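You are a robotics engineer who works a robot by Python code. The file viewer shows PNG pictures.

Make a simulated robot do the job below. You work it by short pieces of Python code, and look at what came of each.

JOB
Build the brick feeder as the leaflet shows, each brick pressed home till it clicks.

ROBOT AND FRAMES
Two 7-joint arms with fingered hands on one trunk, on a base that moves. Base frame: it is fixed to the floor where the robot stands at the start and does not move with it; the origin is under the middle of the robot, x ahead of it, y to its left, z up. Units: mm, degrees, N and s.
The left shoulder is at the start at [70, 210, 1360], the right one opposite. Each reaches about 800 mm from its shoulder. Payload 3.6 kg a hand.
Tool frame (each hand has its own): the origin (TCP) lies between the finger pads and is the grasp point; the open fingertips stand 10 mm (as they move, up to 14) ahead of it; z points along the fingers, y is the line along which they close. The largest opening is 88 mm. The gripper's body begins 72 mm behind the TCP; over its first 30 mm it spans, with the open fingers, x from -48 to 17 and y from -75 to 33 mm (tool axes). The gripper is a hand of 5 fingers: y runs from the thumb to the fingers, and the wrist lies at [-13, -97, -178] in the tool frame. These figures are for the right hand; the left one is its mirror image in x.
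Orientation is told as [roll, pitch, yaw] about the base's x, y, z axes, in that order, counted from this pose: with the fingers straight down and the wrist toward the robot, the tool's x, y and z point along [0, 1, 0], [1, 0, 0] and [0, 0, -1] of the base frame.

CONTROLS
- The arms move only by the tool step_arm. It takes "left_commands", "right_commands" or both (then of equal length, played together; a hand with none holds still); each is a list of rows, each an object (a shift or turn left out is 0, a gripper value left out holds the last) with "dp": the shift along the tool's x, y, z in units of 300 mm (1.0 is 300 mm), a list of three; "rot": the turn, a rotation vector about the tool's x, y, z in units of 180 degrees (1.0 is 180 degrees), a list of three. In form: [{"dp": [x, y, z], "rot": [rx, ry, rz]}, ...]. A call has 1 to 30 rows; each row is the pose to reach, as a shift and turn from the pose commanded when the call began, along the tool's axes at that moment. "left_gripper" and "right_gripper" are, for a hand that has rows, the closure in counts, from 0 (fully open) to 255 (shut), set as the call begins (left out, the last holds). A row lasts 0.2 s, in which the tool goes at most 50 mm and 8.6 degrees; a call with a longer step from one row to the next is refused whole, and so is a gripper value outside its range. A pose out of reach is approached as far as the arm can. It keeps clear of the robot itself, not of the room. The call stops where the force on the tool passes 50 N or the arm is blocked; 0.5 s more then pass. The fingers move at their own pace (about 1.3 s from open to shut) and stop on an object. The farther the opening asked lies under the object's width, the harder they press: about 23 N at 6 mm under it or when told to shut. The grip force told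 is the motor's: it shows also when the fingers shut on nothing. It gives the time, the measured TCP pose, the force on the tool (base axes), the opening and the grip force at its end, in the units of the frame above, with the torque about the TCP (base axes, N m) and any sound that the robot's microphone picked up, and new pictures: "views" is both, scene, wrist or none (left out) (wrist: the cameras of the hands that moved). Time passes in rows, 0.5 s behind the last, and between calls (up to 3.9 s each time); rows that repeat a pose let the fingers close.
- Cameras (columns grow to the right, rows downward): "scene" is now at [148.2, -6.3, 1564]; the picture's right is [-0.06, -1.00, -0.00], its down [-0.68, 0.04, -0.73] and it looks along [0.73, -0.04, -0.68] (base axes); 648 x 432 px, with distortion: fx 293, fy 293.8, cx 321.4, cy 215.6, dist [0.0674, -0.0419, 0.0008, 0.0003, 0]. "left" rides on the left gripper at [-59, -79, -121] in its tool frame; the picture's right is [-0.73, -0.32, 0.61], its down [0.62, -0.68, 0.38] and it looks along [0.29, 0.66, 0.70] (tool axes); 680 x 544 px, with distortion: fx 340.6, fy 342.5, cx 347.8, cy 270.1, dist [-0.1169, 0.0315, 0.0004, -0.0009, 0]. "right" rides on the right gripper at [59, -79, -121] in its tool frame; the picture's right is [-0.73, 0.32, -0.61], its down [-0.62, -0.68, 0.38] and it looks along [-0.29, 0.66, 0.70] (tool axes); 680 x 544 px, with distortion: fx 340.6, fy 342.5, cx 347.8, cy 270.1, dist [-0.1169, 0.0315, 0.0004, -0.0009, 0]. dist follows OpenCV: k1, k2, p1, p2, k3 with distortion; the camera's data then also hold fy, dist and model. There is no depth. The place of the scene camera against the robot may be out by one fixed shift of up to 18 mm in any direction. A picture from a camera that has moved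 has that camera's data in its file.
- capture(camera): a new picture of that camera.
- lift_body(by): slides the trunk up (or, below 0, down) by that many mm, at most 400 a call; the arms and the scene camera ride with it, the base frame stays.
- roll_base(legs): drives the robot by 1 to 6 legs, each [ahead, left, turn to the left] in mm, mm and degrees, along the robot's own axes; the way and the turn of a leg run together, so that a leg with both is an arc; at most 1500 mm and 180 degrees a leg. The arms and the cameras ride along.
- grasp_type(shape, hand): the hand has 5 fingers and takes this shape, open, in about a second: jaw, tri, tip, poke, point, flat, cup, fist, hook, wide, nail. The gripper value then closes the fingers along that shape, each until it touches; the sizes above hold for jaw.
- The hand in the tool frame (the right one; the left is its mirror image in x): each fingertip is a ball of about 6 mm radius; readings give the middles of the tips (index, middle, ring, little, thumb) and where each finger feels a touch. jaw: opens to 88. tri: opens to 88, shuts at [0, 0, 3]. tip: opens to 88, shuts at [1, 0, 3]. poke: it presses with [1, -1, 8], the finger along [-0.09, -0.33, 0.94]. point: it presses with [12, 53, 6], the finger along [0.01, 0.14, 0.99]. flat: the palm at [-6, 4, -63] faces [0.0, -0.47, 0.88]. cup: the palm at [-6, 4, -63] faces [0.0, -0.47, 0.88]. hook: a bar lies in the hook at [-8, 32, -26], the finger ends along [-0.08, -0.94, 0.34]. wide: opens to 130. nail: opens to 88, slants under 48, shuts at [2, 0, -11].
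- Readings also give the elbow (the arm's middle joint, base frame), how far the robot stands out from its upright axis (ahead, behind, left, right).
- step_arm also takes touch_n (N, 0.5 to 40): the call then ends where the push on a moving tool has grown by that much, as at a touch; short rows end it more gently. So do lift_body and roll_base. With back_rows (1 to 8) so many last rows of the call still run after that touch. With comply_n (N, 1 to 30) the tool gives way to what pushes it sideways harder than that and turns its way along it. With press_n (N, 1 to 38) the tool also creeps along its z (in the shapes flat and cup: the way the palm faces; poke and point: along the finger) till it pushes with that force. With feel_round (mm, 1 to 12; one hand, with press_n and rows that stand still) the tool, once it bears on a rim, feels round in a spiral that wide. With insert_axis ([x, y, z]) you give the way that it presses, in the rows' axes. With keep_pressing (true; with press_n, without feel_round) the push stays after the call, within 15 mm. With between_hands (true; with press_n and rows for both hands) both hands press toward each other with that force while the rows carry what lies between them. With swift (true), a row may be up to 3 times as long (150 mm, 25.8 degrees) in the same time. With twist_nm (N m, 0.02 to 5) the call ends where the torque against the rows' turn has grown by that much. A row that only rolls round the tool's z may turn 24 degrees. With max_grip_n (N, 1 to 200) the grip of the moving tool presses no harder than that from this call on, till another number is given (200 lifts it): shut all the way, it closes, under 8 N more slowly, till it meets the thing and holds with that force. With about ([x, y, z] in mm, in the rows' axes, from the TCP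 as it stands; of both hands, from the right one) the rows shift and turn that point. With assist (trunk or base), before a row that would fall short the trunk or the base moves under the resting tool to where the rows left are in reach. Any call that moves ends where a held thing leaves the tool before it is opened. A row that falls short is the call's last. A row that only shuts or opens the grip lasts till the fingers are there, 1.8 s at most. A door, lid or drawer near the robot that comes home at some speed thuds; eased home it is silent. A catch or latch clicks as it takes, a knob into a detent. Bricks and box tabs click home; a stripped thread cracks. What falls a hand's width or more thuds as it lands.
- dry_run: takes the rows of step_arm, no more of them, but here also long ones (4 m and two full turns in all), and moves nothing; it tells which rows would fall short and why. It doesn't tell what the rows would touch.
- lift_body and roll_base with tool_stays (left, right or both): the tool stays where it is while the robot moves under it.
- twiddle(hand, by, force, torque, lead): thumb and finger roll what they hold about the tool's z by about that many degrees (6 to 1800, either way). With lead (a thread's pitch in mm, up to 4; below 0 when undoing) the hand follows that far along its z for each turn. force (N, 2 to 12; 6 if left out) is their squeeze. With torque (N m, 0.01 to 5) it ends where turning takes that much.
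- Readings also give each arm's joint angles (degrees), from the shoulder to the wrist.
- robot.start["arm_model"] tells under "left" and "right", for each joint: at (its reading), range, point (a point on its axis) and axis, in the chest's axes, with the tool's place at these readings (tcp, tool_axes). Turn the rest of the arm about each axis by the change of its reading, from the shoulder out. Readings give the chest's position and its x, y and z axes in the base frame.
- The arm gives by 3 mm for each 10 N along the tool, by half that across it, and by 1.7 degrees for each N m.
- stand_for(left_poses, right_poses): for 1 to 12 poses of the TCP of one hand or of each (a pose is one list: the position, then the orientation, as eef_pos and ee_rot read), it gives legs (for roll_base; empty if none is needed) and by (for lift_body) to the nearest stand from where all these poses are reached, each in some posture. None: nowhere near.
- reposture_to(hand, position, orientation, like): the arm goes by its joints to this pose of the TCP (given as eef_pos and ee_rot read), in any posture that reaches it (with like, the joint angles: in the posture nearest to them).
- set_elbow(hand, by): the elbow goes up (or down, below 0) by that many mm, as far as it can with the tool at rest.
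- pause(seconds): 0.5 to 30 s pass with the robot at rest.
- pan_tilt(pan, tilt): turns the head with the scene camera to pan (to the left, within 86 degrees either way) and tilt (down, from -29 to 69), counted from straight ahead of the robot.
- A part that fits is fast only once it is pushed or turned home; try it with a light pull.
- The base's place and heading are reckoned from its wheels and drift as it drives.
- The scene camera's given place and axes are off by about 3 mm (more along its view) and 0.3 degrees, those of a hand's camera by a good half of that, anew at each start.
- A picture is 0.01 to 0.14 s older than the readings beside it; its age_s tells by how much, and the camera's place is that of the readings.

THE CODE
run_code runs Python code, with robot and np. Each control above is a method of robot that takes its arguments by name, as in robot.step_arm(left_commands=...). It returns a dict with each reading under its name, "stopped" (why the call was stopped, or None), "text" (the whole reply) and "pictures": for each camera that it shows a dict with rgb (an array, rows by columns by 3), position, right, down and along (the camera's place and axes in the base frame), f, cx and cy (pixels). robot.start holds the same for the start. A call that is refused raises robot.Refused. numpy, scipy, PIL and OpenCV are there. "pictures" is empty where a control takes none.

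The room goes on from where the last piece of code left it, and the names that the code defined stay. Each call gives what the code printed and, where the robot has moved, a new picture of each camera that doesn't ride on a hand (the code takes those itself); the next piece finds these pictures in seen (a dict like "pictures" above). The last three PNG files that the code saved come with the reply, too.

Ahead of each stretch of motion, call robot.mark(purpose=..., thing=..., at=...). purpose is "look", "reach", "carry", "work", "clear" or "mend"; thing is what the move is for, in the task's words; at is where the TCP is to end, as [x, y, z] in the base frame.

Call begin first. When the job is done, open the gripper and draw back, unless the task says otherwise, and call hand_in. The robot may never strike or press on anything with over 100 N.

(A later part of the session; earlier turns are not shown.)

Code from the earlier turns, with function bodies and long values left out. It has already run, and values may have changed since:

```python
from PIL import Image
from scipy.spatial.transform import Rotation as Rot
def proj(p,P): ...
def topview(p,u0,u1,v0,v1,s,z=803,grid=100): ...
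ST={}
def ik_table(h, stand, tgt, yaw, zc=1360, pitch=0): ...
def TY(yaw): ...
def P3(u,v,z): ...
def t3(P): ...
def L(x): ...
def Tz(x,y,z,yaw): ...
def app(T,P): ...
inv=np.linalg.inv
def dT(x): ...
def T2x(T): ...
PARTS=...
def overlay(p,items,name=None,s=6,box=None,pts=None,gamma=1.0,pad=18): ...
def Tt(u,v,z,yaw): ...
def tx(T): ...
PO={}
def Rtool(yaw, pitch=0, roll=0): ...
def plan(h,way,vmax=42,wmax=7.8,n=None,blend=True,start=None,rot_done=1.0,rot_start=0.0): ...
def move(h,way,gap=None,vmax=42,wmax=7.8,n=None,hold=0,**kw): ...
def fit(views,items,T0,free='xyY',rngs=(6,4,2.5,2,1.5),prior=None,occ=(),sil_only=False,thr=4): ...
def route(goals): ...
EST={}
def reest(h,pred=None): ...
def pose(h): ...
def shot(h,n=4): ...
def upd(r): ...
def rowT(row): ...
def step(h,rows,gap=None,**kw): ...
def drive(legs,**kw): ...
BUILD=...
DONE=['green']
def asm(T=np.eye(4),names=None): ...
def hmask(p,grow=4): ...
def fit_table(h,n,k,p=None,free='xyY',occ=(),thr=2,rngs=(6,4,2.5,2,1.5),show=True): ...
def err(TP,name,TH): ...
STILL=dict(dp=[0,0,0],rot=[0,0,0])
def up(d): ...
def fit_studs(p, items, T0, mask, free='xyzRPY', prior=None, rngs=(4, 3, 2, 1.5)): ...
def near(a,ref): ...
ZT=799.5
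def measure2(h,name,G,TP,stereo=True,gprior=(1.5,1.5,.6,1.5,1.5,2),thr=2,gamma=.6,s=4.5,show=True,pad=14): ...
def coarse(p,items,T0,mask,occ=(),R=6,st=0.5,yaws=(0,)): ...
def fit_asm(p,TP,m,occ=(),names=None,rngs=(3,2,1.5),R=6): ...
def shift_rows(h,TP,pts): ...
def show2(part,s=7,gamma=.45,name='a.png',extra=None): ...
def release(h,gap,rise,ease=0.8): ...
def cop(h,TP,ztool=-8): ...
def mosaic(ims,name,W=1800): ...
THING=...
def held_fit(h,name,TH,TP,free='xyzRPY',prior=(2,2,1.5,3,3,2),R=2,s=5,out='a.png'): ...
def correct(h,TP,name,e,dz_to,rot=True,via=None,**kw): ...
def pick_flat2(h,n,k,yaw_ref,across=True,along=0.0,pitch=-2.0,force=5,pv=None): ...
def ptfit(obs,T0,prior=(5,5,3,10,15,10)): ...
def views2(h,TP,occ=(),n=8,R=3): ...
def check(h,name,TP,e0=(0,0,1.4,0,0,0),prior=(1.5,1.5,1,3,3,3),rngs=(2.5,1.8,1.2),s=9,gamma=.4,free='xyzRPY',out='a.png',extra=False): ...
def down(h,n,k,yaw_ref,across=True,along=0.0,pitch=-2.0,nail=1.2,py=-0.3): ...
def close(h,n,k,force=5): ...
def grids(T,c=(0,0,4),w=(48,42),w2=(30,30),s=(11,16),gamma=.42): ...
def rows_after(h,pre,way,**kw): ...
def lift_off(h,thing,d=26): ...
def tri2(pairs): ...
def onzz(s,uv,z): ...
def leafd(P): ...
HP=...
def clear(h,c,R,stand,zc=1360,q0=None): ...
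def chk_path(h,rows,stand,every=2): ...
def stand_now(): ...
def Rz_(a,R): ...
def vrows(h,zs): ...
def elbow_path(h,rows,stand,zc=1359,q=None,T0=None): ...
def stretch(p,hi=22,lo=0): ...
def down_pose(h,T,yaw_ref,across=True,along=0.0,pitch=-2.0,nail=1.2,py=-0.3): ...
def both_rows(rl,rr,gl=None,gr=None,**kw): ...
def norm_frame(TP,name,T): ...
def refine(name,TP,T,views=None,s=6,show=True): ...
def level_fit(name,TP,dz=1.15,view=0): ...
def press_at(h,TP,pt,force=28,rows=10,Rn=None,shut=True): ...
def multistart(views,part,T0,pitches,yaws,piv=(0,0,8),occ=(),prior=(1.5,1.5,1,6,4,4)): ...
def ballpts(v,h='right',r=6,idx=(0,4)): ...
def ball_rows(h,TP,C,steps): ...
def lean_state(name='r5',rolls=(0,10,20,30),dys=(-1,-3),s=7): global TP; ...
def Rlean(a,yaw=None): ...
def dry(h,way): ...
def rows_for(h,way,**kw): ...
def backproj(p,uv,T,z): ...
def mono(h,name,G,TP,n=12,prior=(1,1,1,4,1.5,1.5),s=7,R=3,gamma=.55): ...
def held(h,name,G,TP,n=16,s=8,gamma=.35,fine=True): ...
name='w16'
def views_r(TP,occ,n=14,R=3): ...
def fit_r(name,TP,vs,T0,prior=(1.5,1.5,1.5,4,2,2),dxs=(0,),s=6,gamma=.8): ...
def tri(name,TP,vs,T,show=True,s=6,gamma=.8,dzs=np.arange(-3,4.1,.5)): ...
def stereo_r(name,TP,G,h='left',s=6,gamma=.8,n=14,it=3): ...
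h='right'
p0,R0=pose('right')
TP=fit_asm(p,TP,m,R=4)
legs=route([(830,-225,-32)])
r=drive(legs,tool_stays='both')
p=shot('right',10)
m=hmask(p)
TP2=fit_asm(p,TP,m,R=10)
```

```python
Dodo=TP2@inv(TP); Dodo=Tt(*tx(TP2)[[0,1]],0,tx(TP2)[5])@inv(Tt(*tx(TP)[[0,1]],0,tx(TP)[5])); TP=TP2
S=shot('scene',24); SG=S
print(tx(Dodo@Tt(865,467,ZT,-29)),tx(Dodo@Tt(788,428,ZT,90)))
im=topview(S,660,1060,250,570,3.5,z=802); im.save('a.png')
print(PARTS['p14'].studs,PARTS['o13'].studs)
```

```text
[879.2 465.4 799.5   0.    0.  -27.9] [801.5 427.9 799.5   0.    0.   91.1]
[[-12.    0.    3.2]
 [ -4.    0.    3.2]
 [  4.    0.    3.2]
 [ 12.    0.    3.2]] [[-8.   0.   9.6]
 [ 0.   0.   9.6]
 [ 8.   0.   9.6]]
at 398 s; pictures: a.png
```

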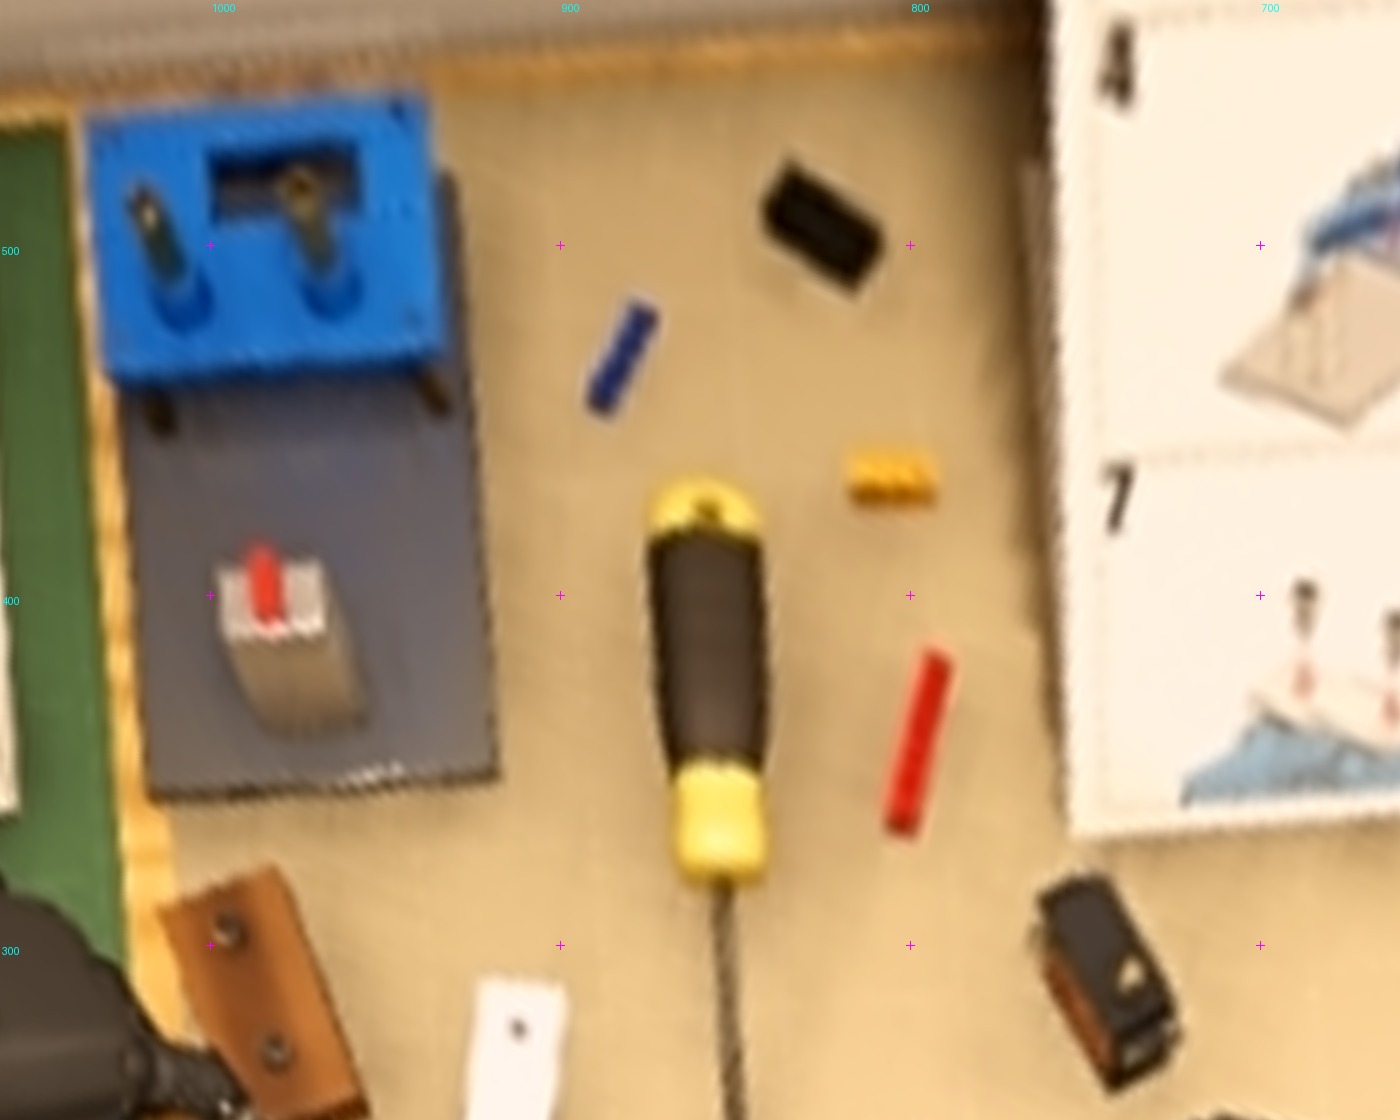

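```python
sn=stand_now(); print(sn)
for zc in (1360,1300,1275,1255):
    print(zc)
    for hh,tg,yw in (('left',(995,185,886),-59),('left',(881,466,797),-25),('left',(804,428,797),-89),('left',(821,85,823),-2),('left',(893,90,823),-2),('right',(725,141,855),69),('right',(821,85,826),-2),('right',(893,90,835),-2)):
        q,e_,el,wr=ik_table(hh,sn,tg,yw,zc=zc); print('  ',hh,tg,q,e_,el.round())
print(robot.stand_for(left_poses=[L(np.r_[P3(804,428,797),0,0,TY(-89)]),L(np.r_[P3(881,466,797),0,0,TY(-25)]),L(np.r_[P3(821,85,823),0,0,TY(-2)]),L(np.r_[P3(893,90,823),0,0,TY(-2)])])['text'])
```

```text
(np.float64(830.842449249388), np.float64(-231.99800543383594), -30.299999999999997)
1360
   left (995, 185, 886) [-41.  30.  19. 113.  61. -49. -44.] 0.0 [1194. -114. 1144.]
   left (881, 466, 797) [ 33.  21.  -9.  28.  41. -27. -23.] 0.0 [ 980.  142. 1134.]
   left (804, 428, 797) [  46.   20.  -41.   11.   98.  -51. -102.] 34.7 [ 940.  175. 1173.]
   left (821, 85, 823) [-31.   7. -23. 110. -40. -59.  65.] 0.0 [1067. -172. 1084.]
   left (893, 90, 823) [-38.  16. -17. 115. -34. -54.  67.] 0.0 [1126. -169. 1110.]
   right (725, 141, 855) [ 38.  10. -77.  73.  68. -49. -50.] 0.0 [ 495. -126. 1121.]
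   right (821, 85, 826) [  2.  -2. -68.  83. -26. -58.  48.] 0.0 [ 638. -242. 1055.]
   right (893, 90, 835) [  2. -12. -74.  73. -31. -61.  55.] 0.0 [ 685. -215. 1067.]
1300
   left (995, 185, 886) [-45.  32.  26. 123.  62. -55. -37.] 0.0 [1210. -116. 1102.]
   left (881, 466, 797) [ 24.  30. -15.  55.  34. -40.  -0.] 0.0 [1035.  124. 1065.]
   left (804, 428, 797) [ 50.  21. -28.  11.  82. -59. -98.] 4.7 [ 939.  190. 1134.]
   left (821, 85, 823) [-36.   2. -20. 123. -39. -65.  53.] 0.0 [1057. -202. 1034.]
   left (893, 90, 823) [-43.  11. -13. 128. -30. -60.  55.] 0.0 [1119. -201. 1061.]
   right (725, 141, 855) [ 45.  15. -82.  85.  69. -51. -38.] 0.0 [ 462. -114. 1090.]
   right (821, 85, 826) [ -5.  -5. -61.  96. -27. -66.  35.] 0.0 [ 665. -265.  996.]
   right (893, 90, 835) [ -5. -14. -67.  86. -33. -68.  42.] 0.0 [ 707. -241. 1009.]
1275
   left (995, 185, 886) [-46.  34.  29. 127.  63. -58. -34.] 0.0 [1217. -114. 1085.]
   left (881, 466, 797) [ 23.  34. -18.  62.  35. -43.   5.] 0.0 [1053.  126. 1047.]
   left (804, 428, 797) [ 45.  27. -33.  29.  84. -61. -85.] 0.0 [ 977.  183. 1094.]
   left (821, 85, 823) [-37.  -1. -20. 128. -39. -67.  48.] 0.0 [1049. -213. 1013.]
   left (893, 90, 823) [-45.   9. -11. 134. -29. -62.  50.] 0.0 [1112. -213. 1039.]
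   right (725, 141, 855) [ 49.  16. -84.  90.  70. -52. -34.] 0.0 [ 450. -108. 1080.]
   right (821, 85, 826) [ -8.  -7. -58. 100. -28. -69.  29.] 0.0 [ 681. -273.  974.]
   right (893, 90, 835) [ -8. -15. -65.  90. -35. -70.  36.] 0.0 [ 722. -250.  988.]
1255
   left (995, 185, 886) [-47.  35.  32. 130.  64. -60. -31.] 0.0 [1222. -112. 1072.]
   left (881, 466, 797) [ 24.  37. -22.  66.  36. -46.  10.] 0.0 [1067.  131. 1036.]
   left (804, 428, 797) [ 44.  32. -40.  39.  89. -60. -78.] 0.0 [1001.  184. 1077.]
   left (821, 85, 823) [-38.  -3. -19. 132. -39. -69.  44.] 0.0 [1041. -221.  996.]
   left (893, 90, 823) [-46.   7. -10. 138. -28. -64.  46.] 0.0 [1105. -223. 1021.]
   right (725, 141, 855) [ 52.  17. -85.  93.  72. -52. -31.] 0.0 [ 441. -102. 1073.]
   right (821, 85, 826) [-11.  -9. -57. 104. -29. -71.  25.] 0.0 [ 696. -277.  958.]
   right (893, 90, 835) [-11. -17. -64.  93. -37. -72.  32.] 0.0 [ 734. -255.  972.]
legs: [[150.0, 0.0, 0.0]]
by: -100.0
at 398 s; pictures: scene
```

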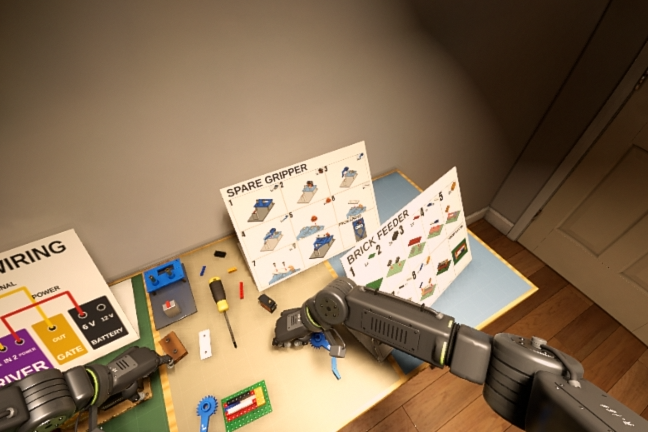

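```python
way=[(P3(950,260,900),Rtool(-45)),(P3(884,440,890),Rtool(-25)),(P3(881,466,830),Rtool(-25)),(P3(881,466,796),Rtool(-25,-2)),(P3(881,466,840),Rtool(-25)),(P3(905,400,850),Rtool(-20)),(P3(880,250,850),Rtool(-10)),(P3(821,87,850),Rtool(-2)),(P3(821,87,822),Rtool(-2)),(P3(821,87,850),Rtool(-2)),(P3(893,90,850),Rtool(-2)),(P3(893,90,822),Rtool(-2))]
print(dry('left',way))
```

```text
every row is in reach
left fingertips at the last pose, as now bent (base frame): [[1133.0, 744.0, 819.0], [1121.0, 778.0, 862.0], [1131.0, 788.0, 869.0], [1138.0, 793.0, 874.0], [1099.0, 799.0, 820.0]]
at 398 s; pictures: scene
```

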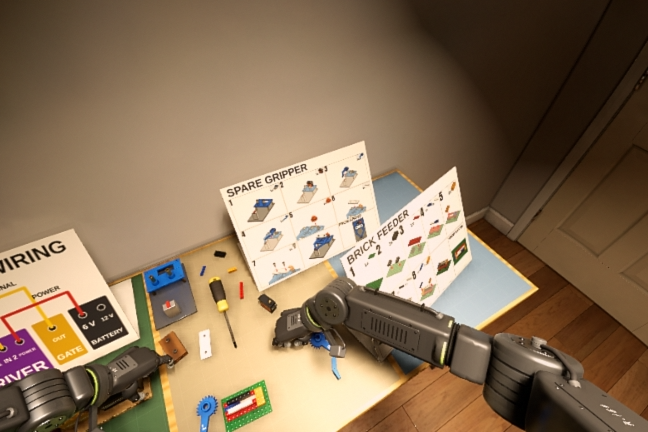

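```python
h='left'; name='p14'; part=PARTS['p14']
PO['p14']=Tt(881,466.5,ZT,-25); PO['o13']=Tt(803.5,428,ZT,90)
robot.mark(purpose="reach",thing=THING['p14'],at=L(P3(881,466,800)))
r=upd(robot.grasp_type(shape='nail',hand='left')); reest('left')
r=move(h,[(P3(935,290,895),Rtool(-40)),(P3(884,455,885),Rtool(-25,-1)),(P3(882,466,828),Rtool(-25,-1))],gap=42,max_grip_n=5)
print(ST['left_fingertips'],ST['left_joint angles'])
p=shot(h,12); m=hmask(p)
T=coarse(p,[(part,np.eye(4))],PO['p14'],m,R=14,yaws=(-6,-3,0,3,6)); PO['p14']=T
IMS=[]; ok,p,T=fit_table(h,'p14','p14',p=p)
To=coarse(p,[(PARTS['o13'],np.eye(4))],PO['o13'],m,R=14,yaws=(-6,-3,0,3,6)); PO['o13']=To; ok,p,To=fit_table(h,'o13','o13',p=p)
mosaic([Image.fromarray((255*(p['rgb']/255.)**.6).astype(np.uint8)).resize((1020,816))]+IMS,'a.png',W=2200)
```

```text
left t 402.3 uvz [882.6 469.  828.3] rpy [  0.1  -0.9 -24.9] F [0.4, 0.0, 0.2] gap 42.7 grip 0.0 stop None []
[[-1.0, 25.9, -11.2], [7.3, -3.0, -39.8], [20.9, -6.0, -46.0], [31.1, -7.8, -50.6], [-0.1, -27.7, -12.2]] [26.2, 32.9, -28.0, 49.6, 40.4, -30.5, 4.1]
p14 [881.6 463.4 799.5   0.    0.  -27.2] 0.07 108 [0.67] in tool [ -3.3  -5.1  28.7 179.9  -0.9  92.3] OK
o13 [804.6 426.6 799.5   0.    0.   88.1] 0.11 123 [0.75] in tool [ -88.6   -6.1   28.5 -179.1    0.3  -23. ] OK
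at 402 s; pictures: scene, a.png
```

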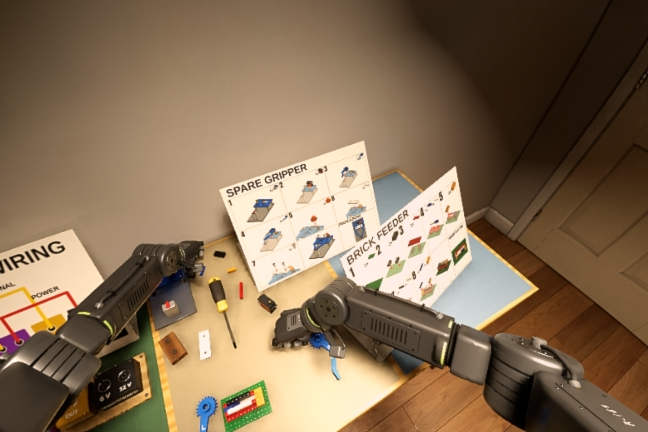

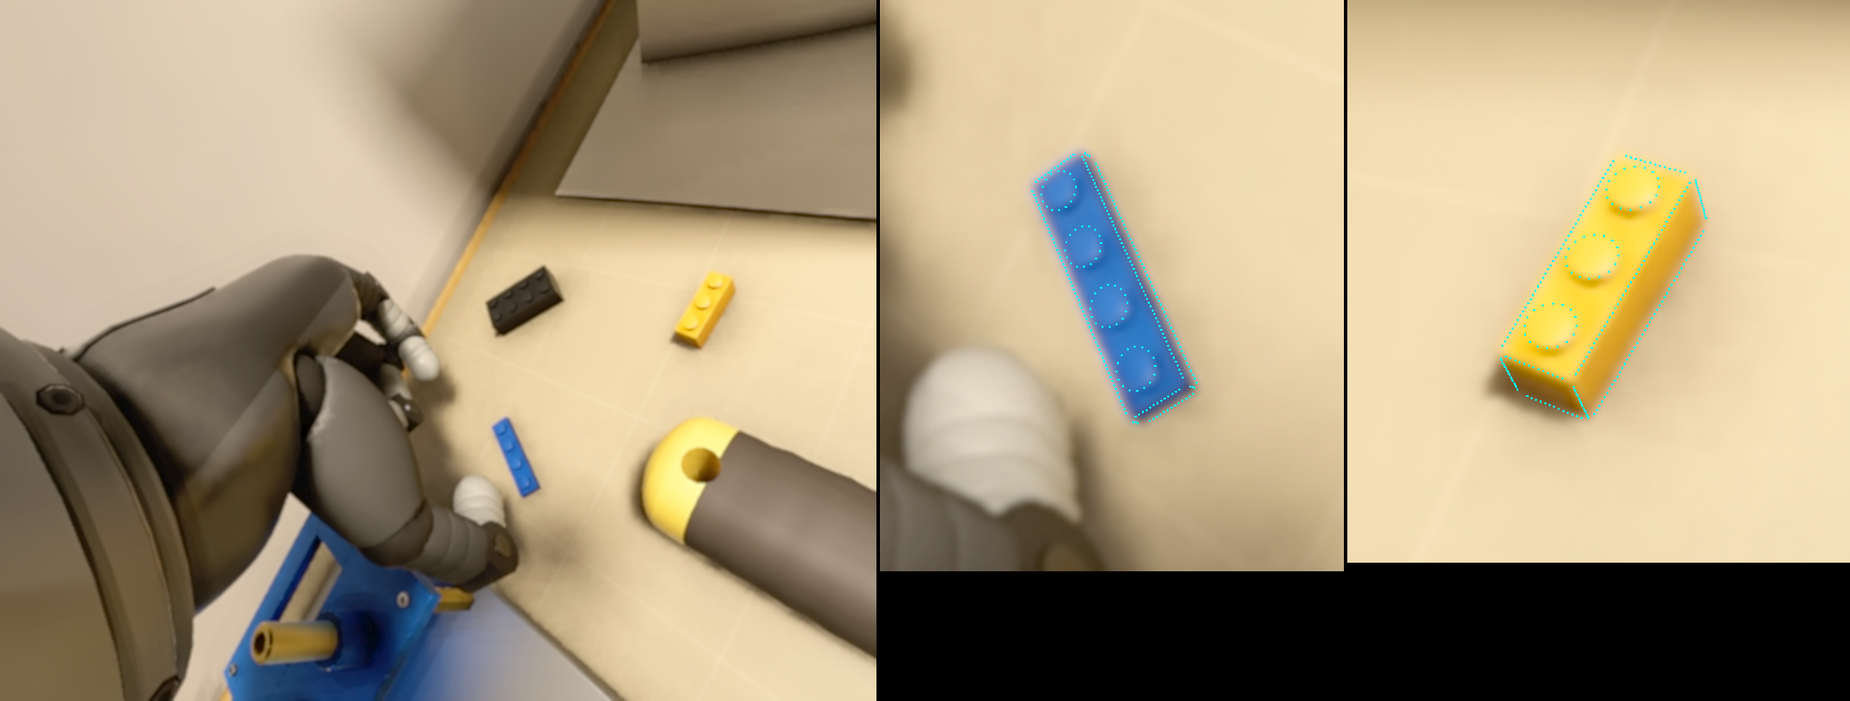

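```python
pA=p
T=PO['p14']; R=Rtool(near(tx(T)[5],-27),-0.9); pv=np.array([-1.0,-0.7,-4.0])
c=app(T,[0,0,1.5])-R@pv
move(h,[(c,R)],vmax=9)
IMS=[]; ok,p,T=fit_table(h,'p14','p14'); print(ST.get(h+'_touch'),ST[h+'_wrist_force'])
tips=np.array(ST['left_fingertips']); print([app(inv(T)@EST[h],tips[i]).round(1) for i in (0,4)])
overlay(p,[(part,T)],s=5,gamma=.7,pad=55,pts=ballpts(p,'left'),name='a.png');
```

```text
left t 403.9 uvz [881.9 463.8 796.7] rpy [ -0.1  -0.9 -27.1] F [0.4, 0.4, -0.3] gap 42.7 grip 0.0 stop None []
p14 [882.1 463.8 799.5   0.    0.  -27.2] 0.06 100 [0.81] in tool [   0.2   -0.1   -2.8 -179.9   -0.9   90.1] OK
None [0.4, 0.4, -0.3]
[array([25.9, -1.1,  8.8]), array([-27.7,  -0.3,   8.9])]
at 404 s; pictures: scene, a.png
```

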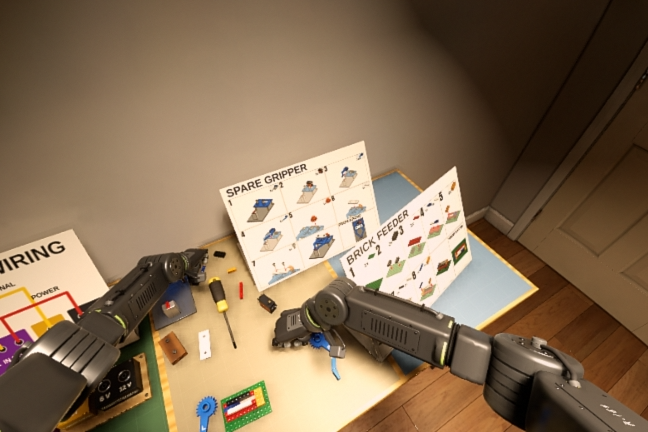

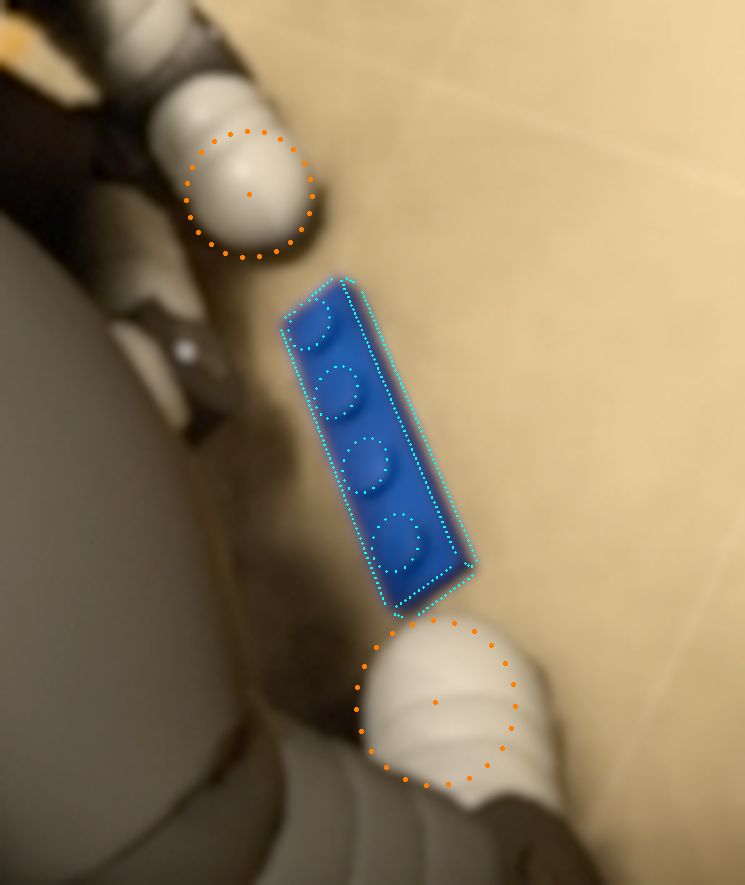

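```python
w=dict(dp=[0.5/300,0.3/300,0],rot=[0,0,0])
r=step(h,[w]*4,press_n=3); print(ST.get(h+'_touch'),ST[h+'_wrist_force'],ST['left_fingertips'])
p=shot(h,10); m=hmask(p)
for z in (-3.5,-4.5):
    T0=PO['p14'].copy(); T0[2,3]=app(EST[h],[0,0,z])[2]
    T=fit([(p,m)],part,T0,free='xyY',thr=2,rngs=(4,2.5,2,1.5)); print(z,tx(T),fit.med,fit.b,T2x(inv(EST[h])@T))
```

```text
left t 404.8 uvz [880.8 463.  796.3] rpy [ -0.2  -0.8 -27. ] F [-0.07, -0.45, 2.67] gap 42.6 grip 0.0 stop None []
[None, None, None, None, [2.8, -22.9, -5.7]] [-0.1, -0.4, 3.9] [[-1.0, 25.9, -11.2], [7.3, -3.0, -39.8], [20.9, -6.0, -46.0], [31.1, -7.8, -50.6], [0.5, -27.3, -11.6]]
-3.5 [880.6 463.3 799.8   0.    0.  -27.1] 0.06 [0.72] [  -0.1    0.5   -3.5 -179.8   -0.8   90.1]
-4.5 [883.  463.8 800.8   0.    0.  -26.9] 0.5 [0.87] [   2.4   -0.2   -4.5 -179.8   -0.8   89.9]
at 405 s; pictures: scene
```

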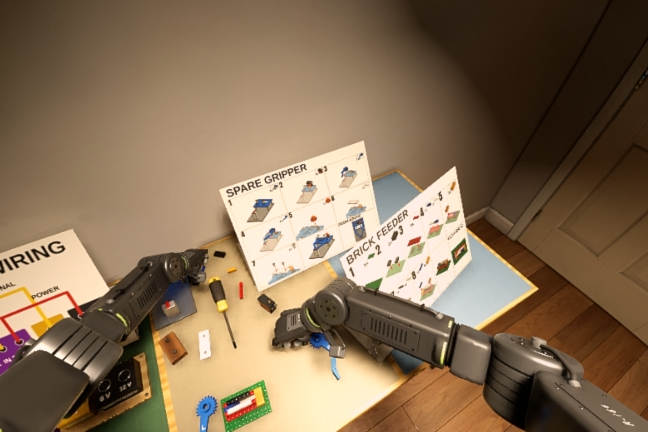

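```python
w=dict(dp=[0,0,0.4/300],rot=[1.2/180,0,0])
r=step(h,[w]*3,press_n=3); print(ST.get(h+'_touch'),ST[h+'_wrist_force'])
r=step(h,[STILL]*5,gap=18,max_grip_n=5,press_n=3); print(ST[h+'_fingertips'][0],ST[h+'_fingertips'][4],ST.get(h+'_touch'),ST[h+'_wrist_force'])
p=shot(h,10); m=hmask(p)
T0=PO['p14'].copy(); T0[2,3]=app(EST[h],[0,0,-5])[2]; T0[:2,3]=app(EST[h],[-1,-.5,-5])[:2]
T=fit([(p,m)],part,T0,free='xyY',thr=2,rngs=(4,2.5,2,1.5)); print(tx(T),fit.med,fit.n,T2x(inv(EST[h])@T)); G=inv(EST[h])@T
overlay(p,[(part,T)],s=6,gamma=.7,pad=45,pts=ballpts(p,'left'),name='a.png');
```

```text
left t 406.0 uvz [881.3 463.5 796.4] rpy [ -0.2   0.2 -27.5] F [-0.27, 0.3, 3.12] gap 41.8 grip 0.0 stop None []
[[-3.1, 24.4, -3.6], None, None, None, [4.0, -23.9, -4.3]] [-0.1, 0.6, 4.6]
left t 407.7 uvz [881.2 463.7 795.9] rpy [ -0.3   0.3 -27.5] F [0.1, 0.26, 2.73] gap 28.4 grip 5.1 stop None []
[-1.1, 18.8, -11.6] [-1.1, -19.6, -12.3] [[-0.2, 15.5, -7.3], None, None, None, [0.2, -15.8, -6.9]] [-0.3, 2.4, 3.9]
[880.1 463.9 800.9   0.    0.  -27.5] 0.07 64 [  -0.9    0.6   -5.  -179.7    0.3   90. ]
at 408 s; pictures: scene, a.png
```

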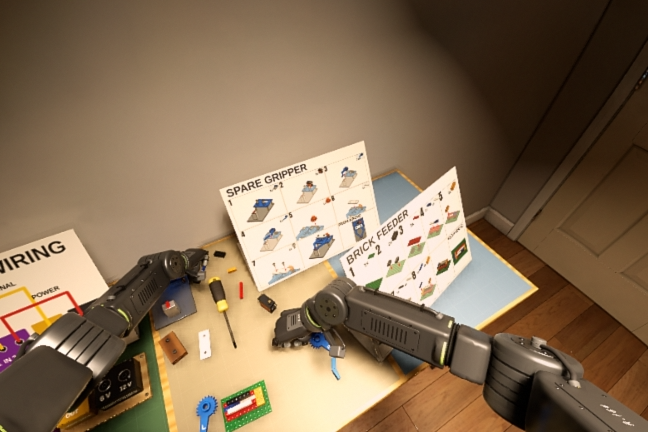

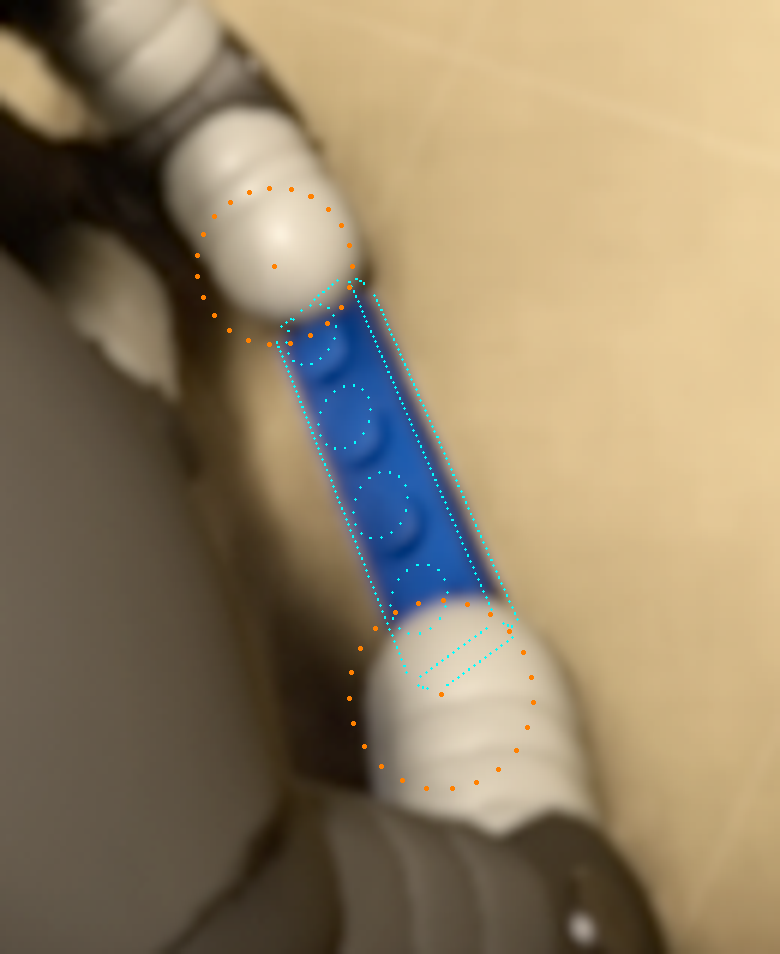

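```python
G=G.copy(); G[:3,3]=[-0.8,-0.3,-4.5]
robot.mark(purpose="carry",thing=THING['p14'],at=L(app(TP,[-36,0,23])))
r=step(h,[up(3),up(9),up(17),up(25)]); print(ST[h+'_fingertips'][0],ST[h+'_fingertips'][4],ST.get(h+'_touch'))
p=shot(h,12); m=hmask(p)
T=fit([(p,m)],part,EST[h]@G,free='xyzRPY',prior=(.5,1,.7,8,2,2),thr=2,rngs=(3,2,1.5)); T=fit_studs(p,[(part,np.eye(4))],T,m,free='x',rngs=(3,2,1.5)); print(fit.med,fit.n,T2x(inv(EST[h])@T)); G=inv(EST[h])@T
overlay(p,[(part,T)],s=6,gamma=.7,pad=45,name='a.png')
def hand_gap(rl=None,rr=None,every=1):
    rad=np.array([b for _,b in HP]); out=[]
    for i in range(0,len(rl or rr),every):
        A=np.array([app(EST['right']@(rowT(rr[i]) if rr else np.eye(4)),a) for a,_ in HP]); B=np.array([app(EST['left']@(rowT(rl[i]) if rl else np.eye(4)),np.array(a)*[-1,1,1]) for a,_ in HP])
        out.append(round((np.linalg.norm(A[:,None]-B[None],axis=2)-rad[:,None]-rad[None]).min()))
    return out
c=[TP@Tz(0,0,7,0)@BUILD[name][1]@Tz(0,0,0,a)@inv(G) for a in (0,180)]
Tg=min(c,key=lambda T:Rot.from_matrix(T[:3,:3].T@Rtool(-2)).magnitude()); print(tx(Tg))
p0,R0=pose(h)
rows=plan(h,[(np.r_[p0[:2],850],R0),(P3(880,250,852),Rtool(-12)),(P3(860,110,850),Tg[:3,:3]),(np.r_[Tg[:2,3],846],Tg[:3,:3]),(Tg[:3,3],Tg[:3,:3])],vmax=26,wmax=6)
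print(len(rows),hand_gap(rl=rows),robot.dry_run(left_commands=rows)['text'].split('\n')[0])
```

```text
left t 409.0 uvz [881.4 463.8 820.2] rpy [ -0.2   0.3 -27.5] F [0.6, 0.3, -0.2] gap 28.2 grip 5.2 stop None []
[-1.1, 18.8, -11.6] [-1.1, -19.6, -12.3] [[2.5, 16.3, -5.1], None, None, None, [1.4, -15.1, -6.1]]
0.16 60 [   0.1   -0.9   -4.4 -156.4   -0.1   90.3]
[ 819.    86.7  827.1 -179.6   23.5   88.9]
19 [184, 180, 159, 139, 120, 104, 86, 69, 55, 44, 49, 59, 73, 86, 81, 70, 50, 44, 47] every row is in reach
at 409 s; pictures: scene, a.png
```

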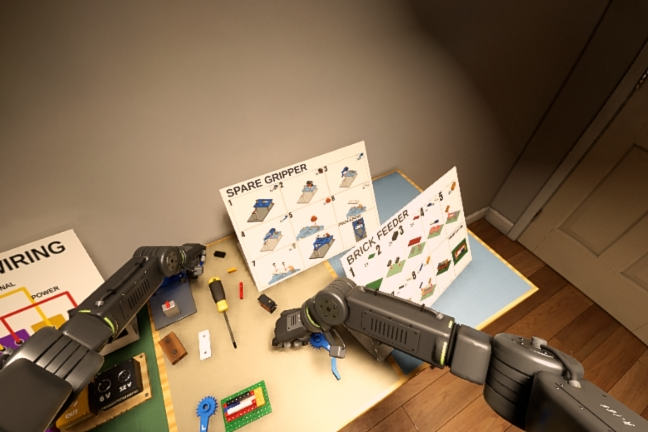

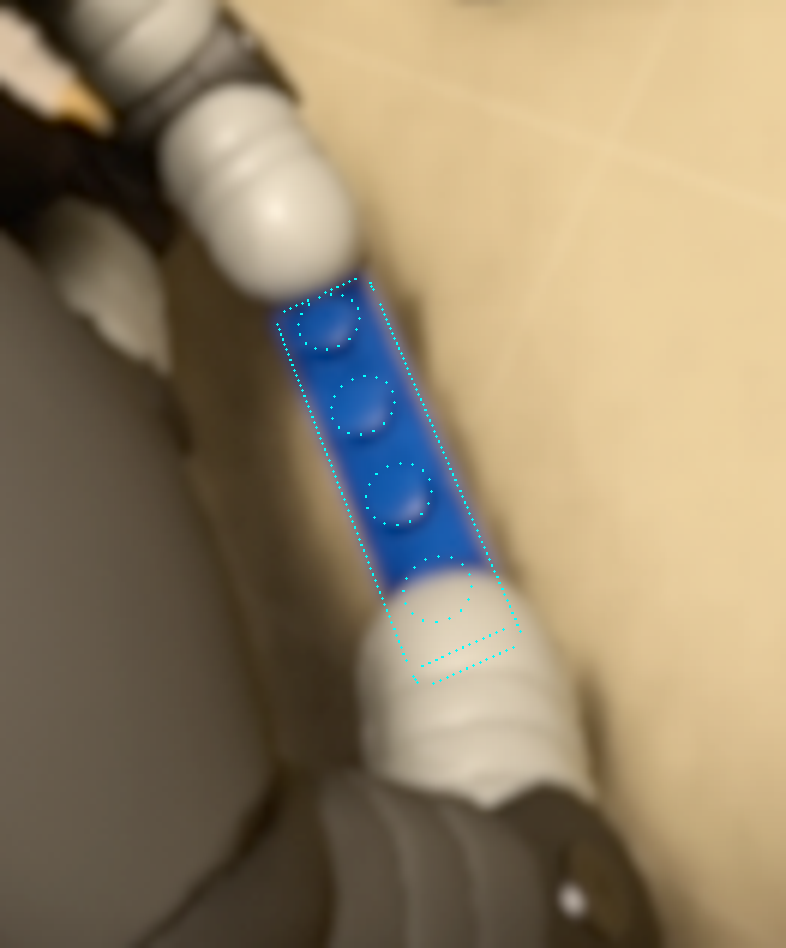

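```python
Gsw=G.copy(); Glev=np.eye(4); Glev[:3,:3]=Rot.from_euler('xyz',[180,0,90.2],degrees=True).as_matrix(); Glev[:3,3]=[-0.4,-0.7,-5.0]; print(T2x(Glev))
c=[TP@Tz(0,0,8,0)@BUILD[name][1]@Tz(0,0,0,a)@inv(Glev) for a in (0,180)]
Tg=min(c,key=lambda T:Rot.from_matrix(T[:3,:3].T@Rtool(-2)).magnitude()); print(tx(Tg))
p0,R0=pose(h)
rows=plan(h,[(np.r_[p0[:2],848],R0),(P3(880,250,850),Rtool(-12)),(P3(858,112,850),Tg[:3,:3]),(np.r_[Tg[:2,3],846],Tg[:3,:3]),(Tg[:3,3],Tg[:3,:3])],vmax=21,wmax=6)
print(len(rows),min(hand_gap(rl=rows)))
r=step(h,rows); print(ST[h+'_fingertips'][0],ST[h+'_fingertips'][4],ST.get(h+'_touch'))
TP,vs=views_r(TP,[(part,EST[h]@Gsw)],R=5)
T=vs[1][0]['tcp']@Gsw; print(err(TP,name,T))
measure2.views=vs; measure2.TH=T; show2(part,s=8,gamma=.6)
```

```text
[ -0.4  -0.7  -5.  180.    0.   90.2]
[ 821.2   86.6  827.1 -179.7   -0.1   88.6]
23 22
left t 414.1 uvz [819.4  85.1 826.3] rpy [ 0.1  0.3 -1.3] F [0.6, -0.1, 0.0] gap 27.7 grip 4.8 stop None []
[-1.7, 18.6, -10.9] [-1.1, -19.6, -12.3] [[1.4, 16.1, -6.9], None, None, None, [2.4, -15.9, -6.0]]
 asm R [857.   87.  798.7   0.1  -0.1  88.2] 0.19 883
 asm L [854.1  86.4 800.5   0.2   0.2  88.2] 0.2 572
[1.24, 1.2, 4.56, 0.17, -23.86, 0.13]
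at 414 s; pictures: scene, a.png
```

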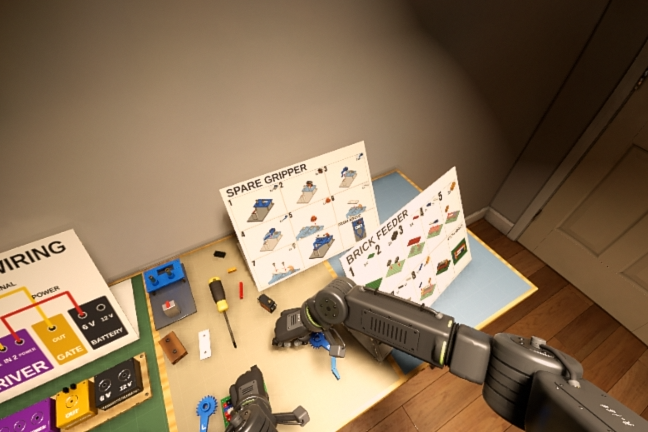

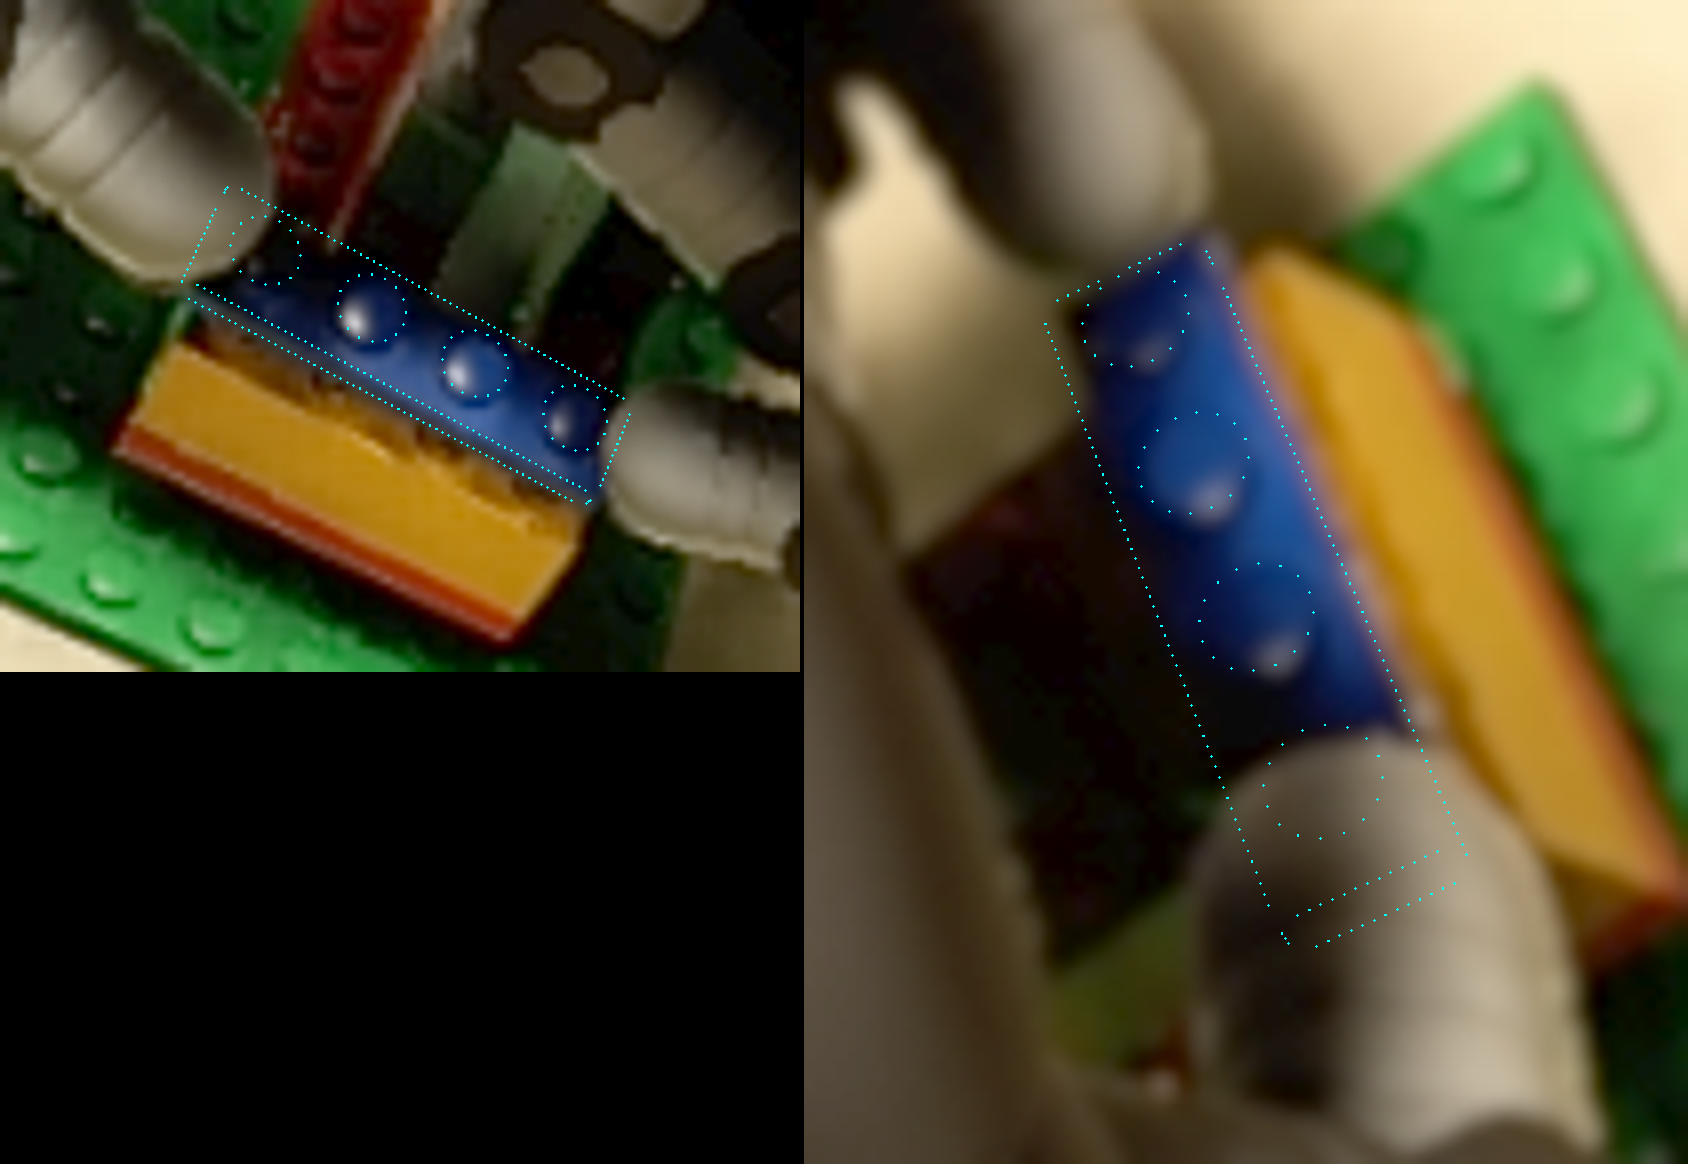

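```python
res=[]
for rol in (-8,0,8):
  for dz in (-.8,0,.8):
    T0=vs[1][0]['tcp']@Gsw@dT(np.r_[0,0,dz,rol,0,0])
    try:
        T=fit(vs,part,T0,free='xyzRPY',prior=(.7,1,1,8,2,2),thr=2,rngs=(2.5,2,1.5,1.2),occ=asm(TP)); res.append((fit.med,[len(E[1]) for E in fit.E],err(TP,name,T),T))
    except Exception as ex: pass
for b in res: print(b[:3],T2x(inv(vs[1][0]['tcp'])@b[3]))
p=stretch(shot('right',30),90); 
c0=proj(vs[0][0],app(TP,[[-36,0,28]]))[0]; box=(int(c0[0]-45),int(c0[1]-38),int(c0[0]+45),int(c0[1]+38))
T=res[4][3]
mosaic([overlay(vs[0][0],[(part,T)]+asm(TP),s=11,gamma=.4,box=box),Image.fromarray(p['rgb']).crop(box).resize((990,836),Image.BICUBIC)],'a.png',W=2200)
```

```text
(0.24, [83, 43], [1.41, 0.74, 3.17, 0.16, -16.56, 0.49]) [   0.3   -0.4   -3.  -163.7   -0.    90. ]
(0.24, [48, 42], [-0.23, 0.96, 7.21, -0.53, -27.13, 0.58]) [  -1.3   -0.7   -7.1 -153.2    0.7   90.1]
(0.23, [61, 31], [-0.24, 0.96, 6.71, -0.58, -13.47, 0.37]) [  -1.4   -0.7   -6.6 -166.8    0.7   90.2]
(0.22, [82, 43], [1.32, 0.74, 3.41, 0.08, -18.59, 0.52]) [   0.2   -0.4   -3.3 -161.7    0.1   90. ]
(0.18, [77, 42], [1.13, 0.85, 3.8, -0.3, -20.24, 0.51]) [  -0.    -0.5   -3.7 -160.     0.5   90. ]
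(0.21, [48, 40], [-0.02, 0.97, 7.13, -0.67, -31.42, 0.38]) [  -1.1   -0.7   -7.  -148.9    0.8   90.3]
(0.2, [77, 43], [1.21, 0.72, 3.69, -0.19, -20.7, 0.46]) [   0.1   -0.4   -3.6 -159.6    0.3   90.1]
(0.19, [77, 42], [1.08, 0.74, 3.95, -0.34, -21.83, 0.47]) [  -0.1   -0.4   -3.8 -158.5    0.5   90.1]
(0.18, [38, 43], [0.42, 0.97, 6.82, -0.62, -37.3, 0.47]) [  -0.7   -0.7   -6.7 -143.     0.8   90.2]
at 414 s; pictures: a.png
```

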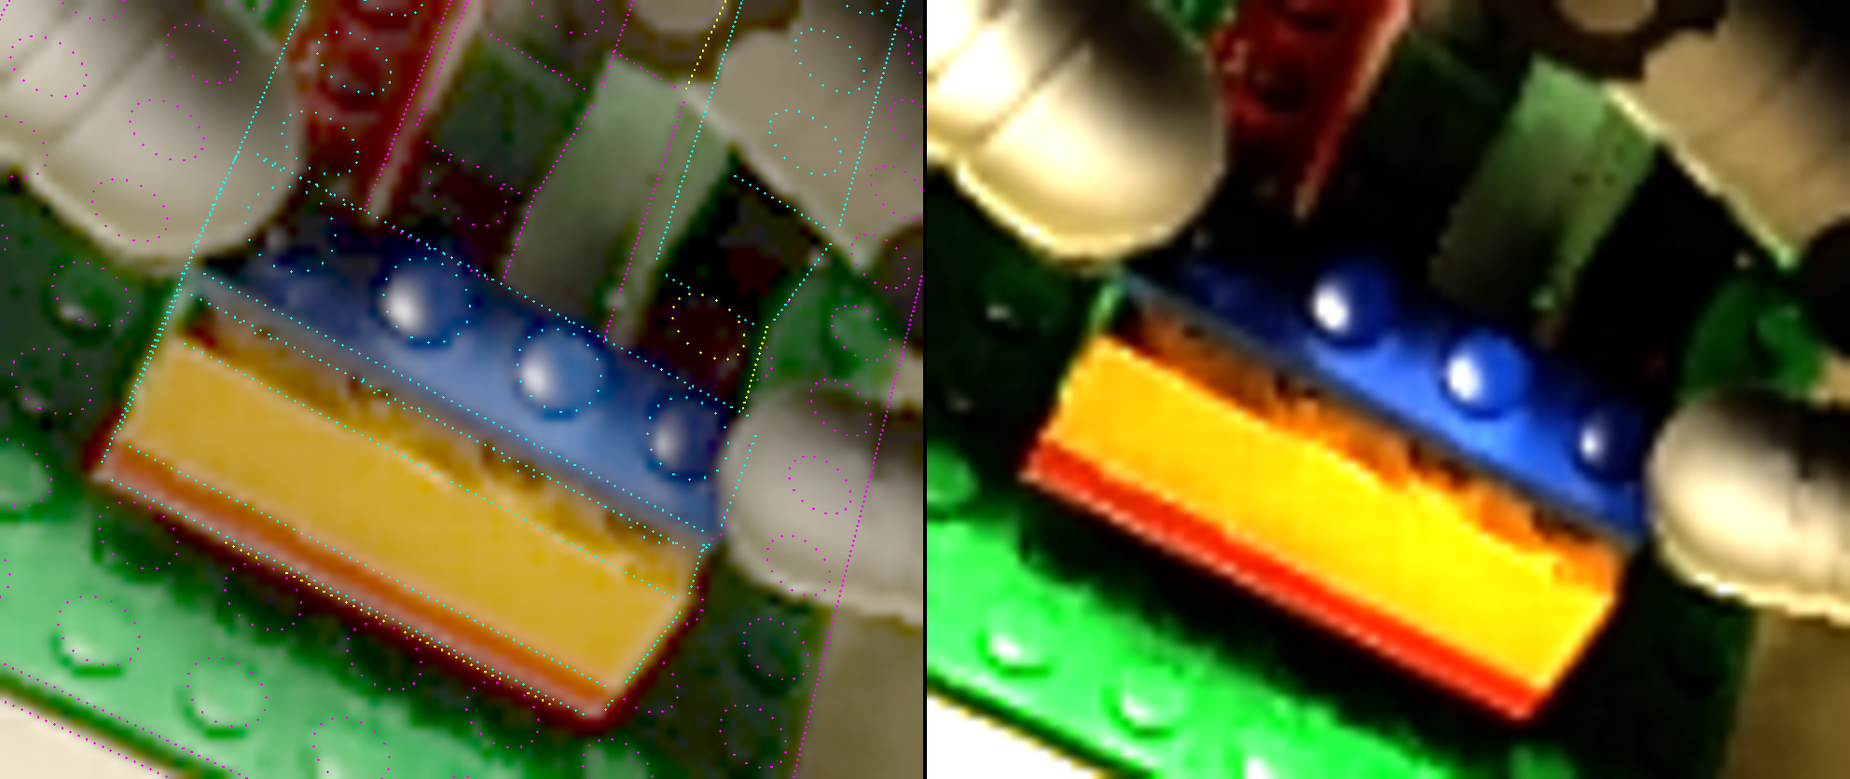

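```python
r=correct('left',TP,name,[0.5,0.78,4.7,0,0,0.5],1.8,via=[4.6,3.6,2.6],rot=True)
print(ST[h+'_fingertips'][0],ST[h+'_fingertips'][4],ST.get(h+'_touch'))
def plate_state(rolls=(0,-7,-14),dzs=(1.3,2.0),s=11):
    global TP
    TP,vs=views_r(TP,[(part,TP@Tz(0,0,1.5,0)@BUILD[name][1])],R=3); res=[]
    for rol in rolls:
      for dz in dzs:
        T0=TP@Tz(0,0,dz,0)@BUILD[name][1]; T0[:3,:3]=Rot.from_rotvec(TP[:3,1]*np.radians(rol)).as_matrix()@T0[:3,:3]
        try:
            T=fit(vs,part,T0,free='xyzRPY',prior=(1,1,.7,8,2,2),thr=2,rngs=(2.5,2,1.5,1.2),occ=asm(TP)); res.append((fit.med,[len(E[1]) for E in fit.E],err(TP,name,T),T))
        except Exception as ex: pass
    res.sort(key=lambda b:b[0]/sum(b[1])**2)
    for b in res: print(b[:3],T2x(inv(vs[1][0]['tcp'])@b[3]))
    measure2.views=vs; measure2.TH=res[0][3]; show2(part,s=8,gamma=.45); return res
res=plate_state()
```

```text
left t 415.6 uvz [818.1  85.6 823.6] rpy [ 0.2  0.2 -1.8] F [0.1, -0.1, 2.7] gap 26.4 grip 4.7 stop None []
[-2.7, 18.3, -9.4] [-1.4, -20.4, -12.4] [[1.8, 16.9, -6.3], None, None, None, [1.5, -16.1, -5.0]]
 asm R [857.2  86.6 798.8   0.1  -0.1  88.7] 0.2 877
 asm L [853.7  85.9 800.    0.2   0.1  88.7] 0.23 569
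(0.18, [70, 43], [-0.58, -0.14, 1.05, -0.9, -7.65, 0.25]) [ -1.   -0.3  -3.  172.6  -1.  -90.6]
(0.21, [73, 40], [0.46, -0.2, 0.25, -0.17, -10.95, 1.41]) [  0.   -0.2  -2.2 169.3  -0.3 -91.8]
(0.3, [76, 59], [0.21, -0.21, 0.7, 0.21, -13.22, 1.54]) [ -0.2  -0.2  -2.7 167.1  -0.  -92. ]
(0.22, [72, 39], [0.34, -0.25, 0.55, -0.14, -13.12, 1.46]) [ -0.1  -0.2  -2.5 167.2  -0.3 -91.9]
(0.29, [48, 29], [0.24, -0.24, 0.87, 0.04, -19.56, 1.81]) [ -0.2  -0.2  -2.9 160.7  -0.3 -92.2]
(0.49, [27, 17], [-0.34, -0.21, 0.94, -0.2, -17.4, 0.64]) [ -0.7  -0.2  -2.9 162.9  -0.3 -91.1]
at 416 s; pictures: scene, a.png
```

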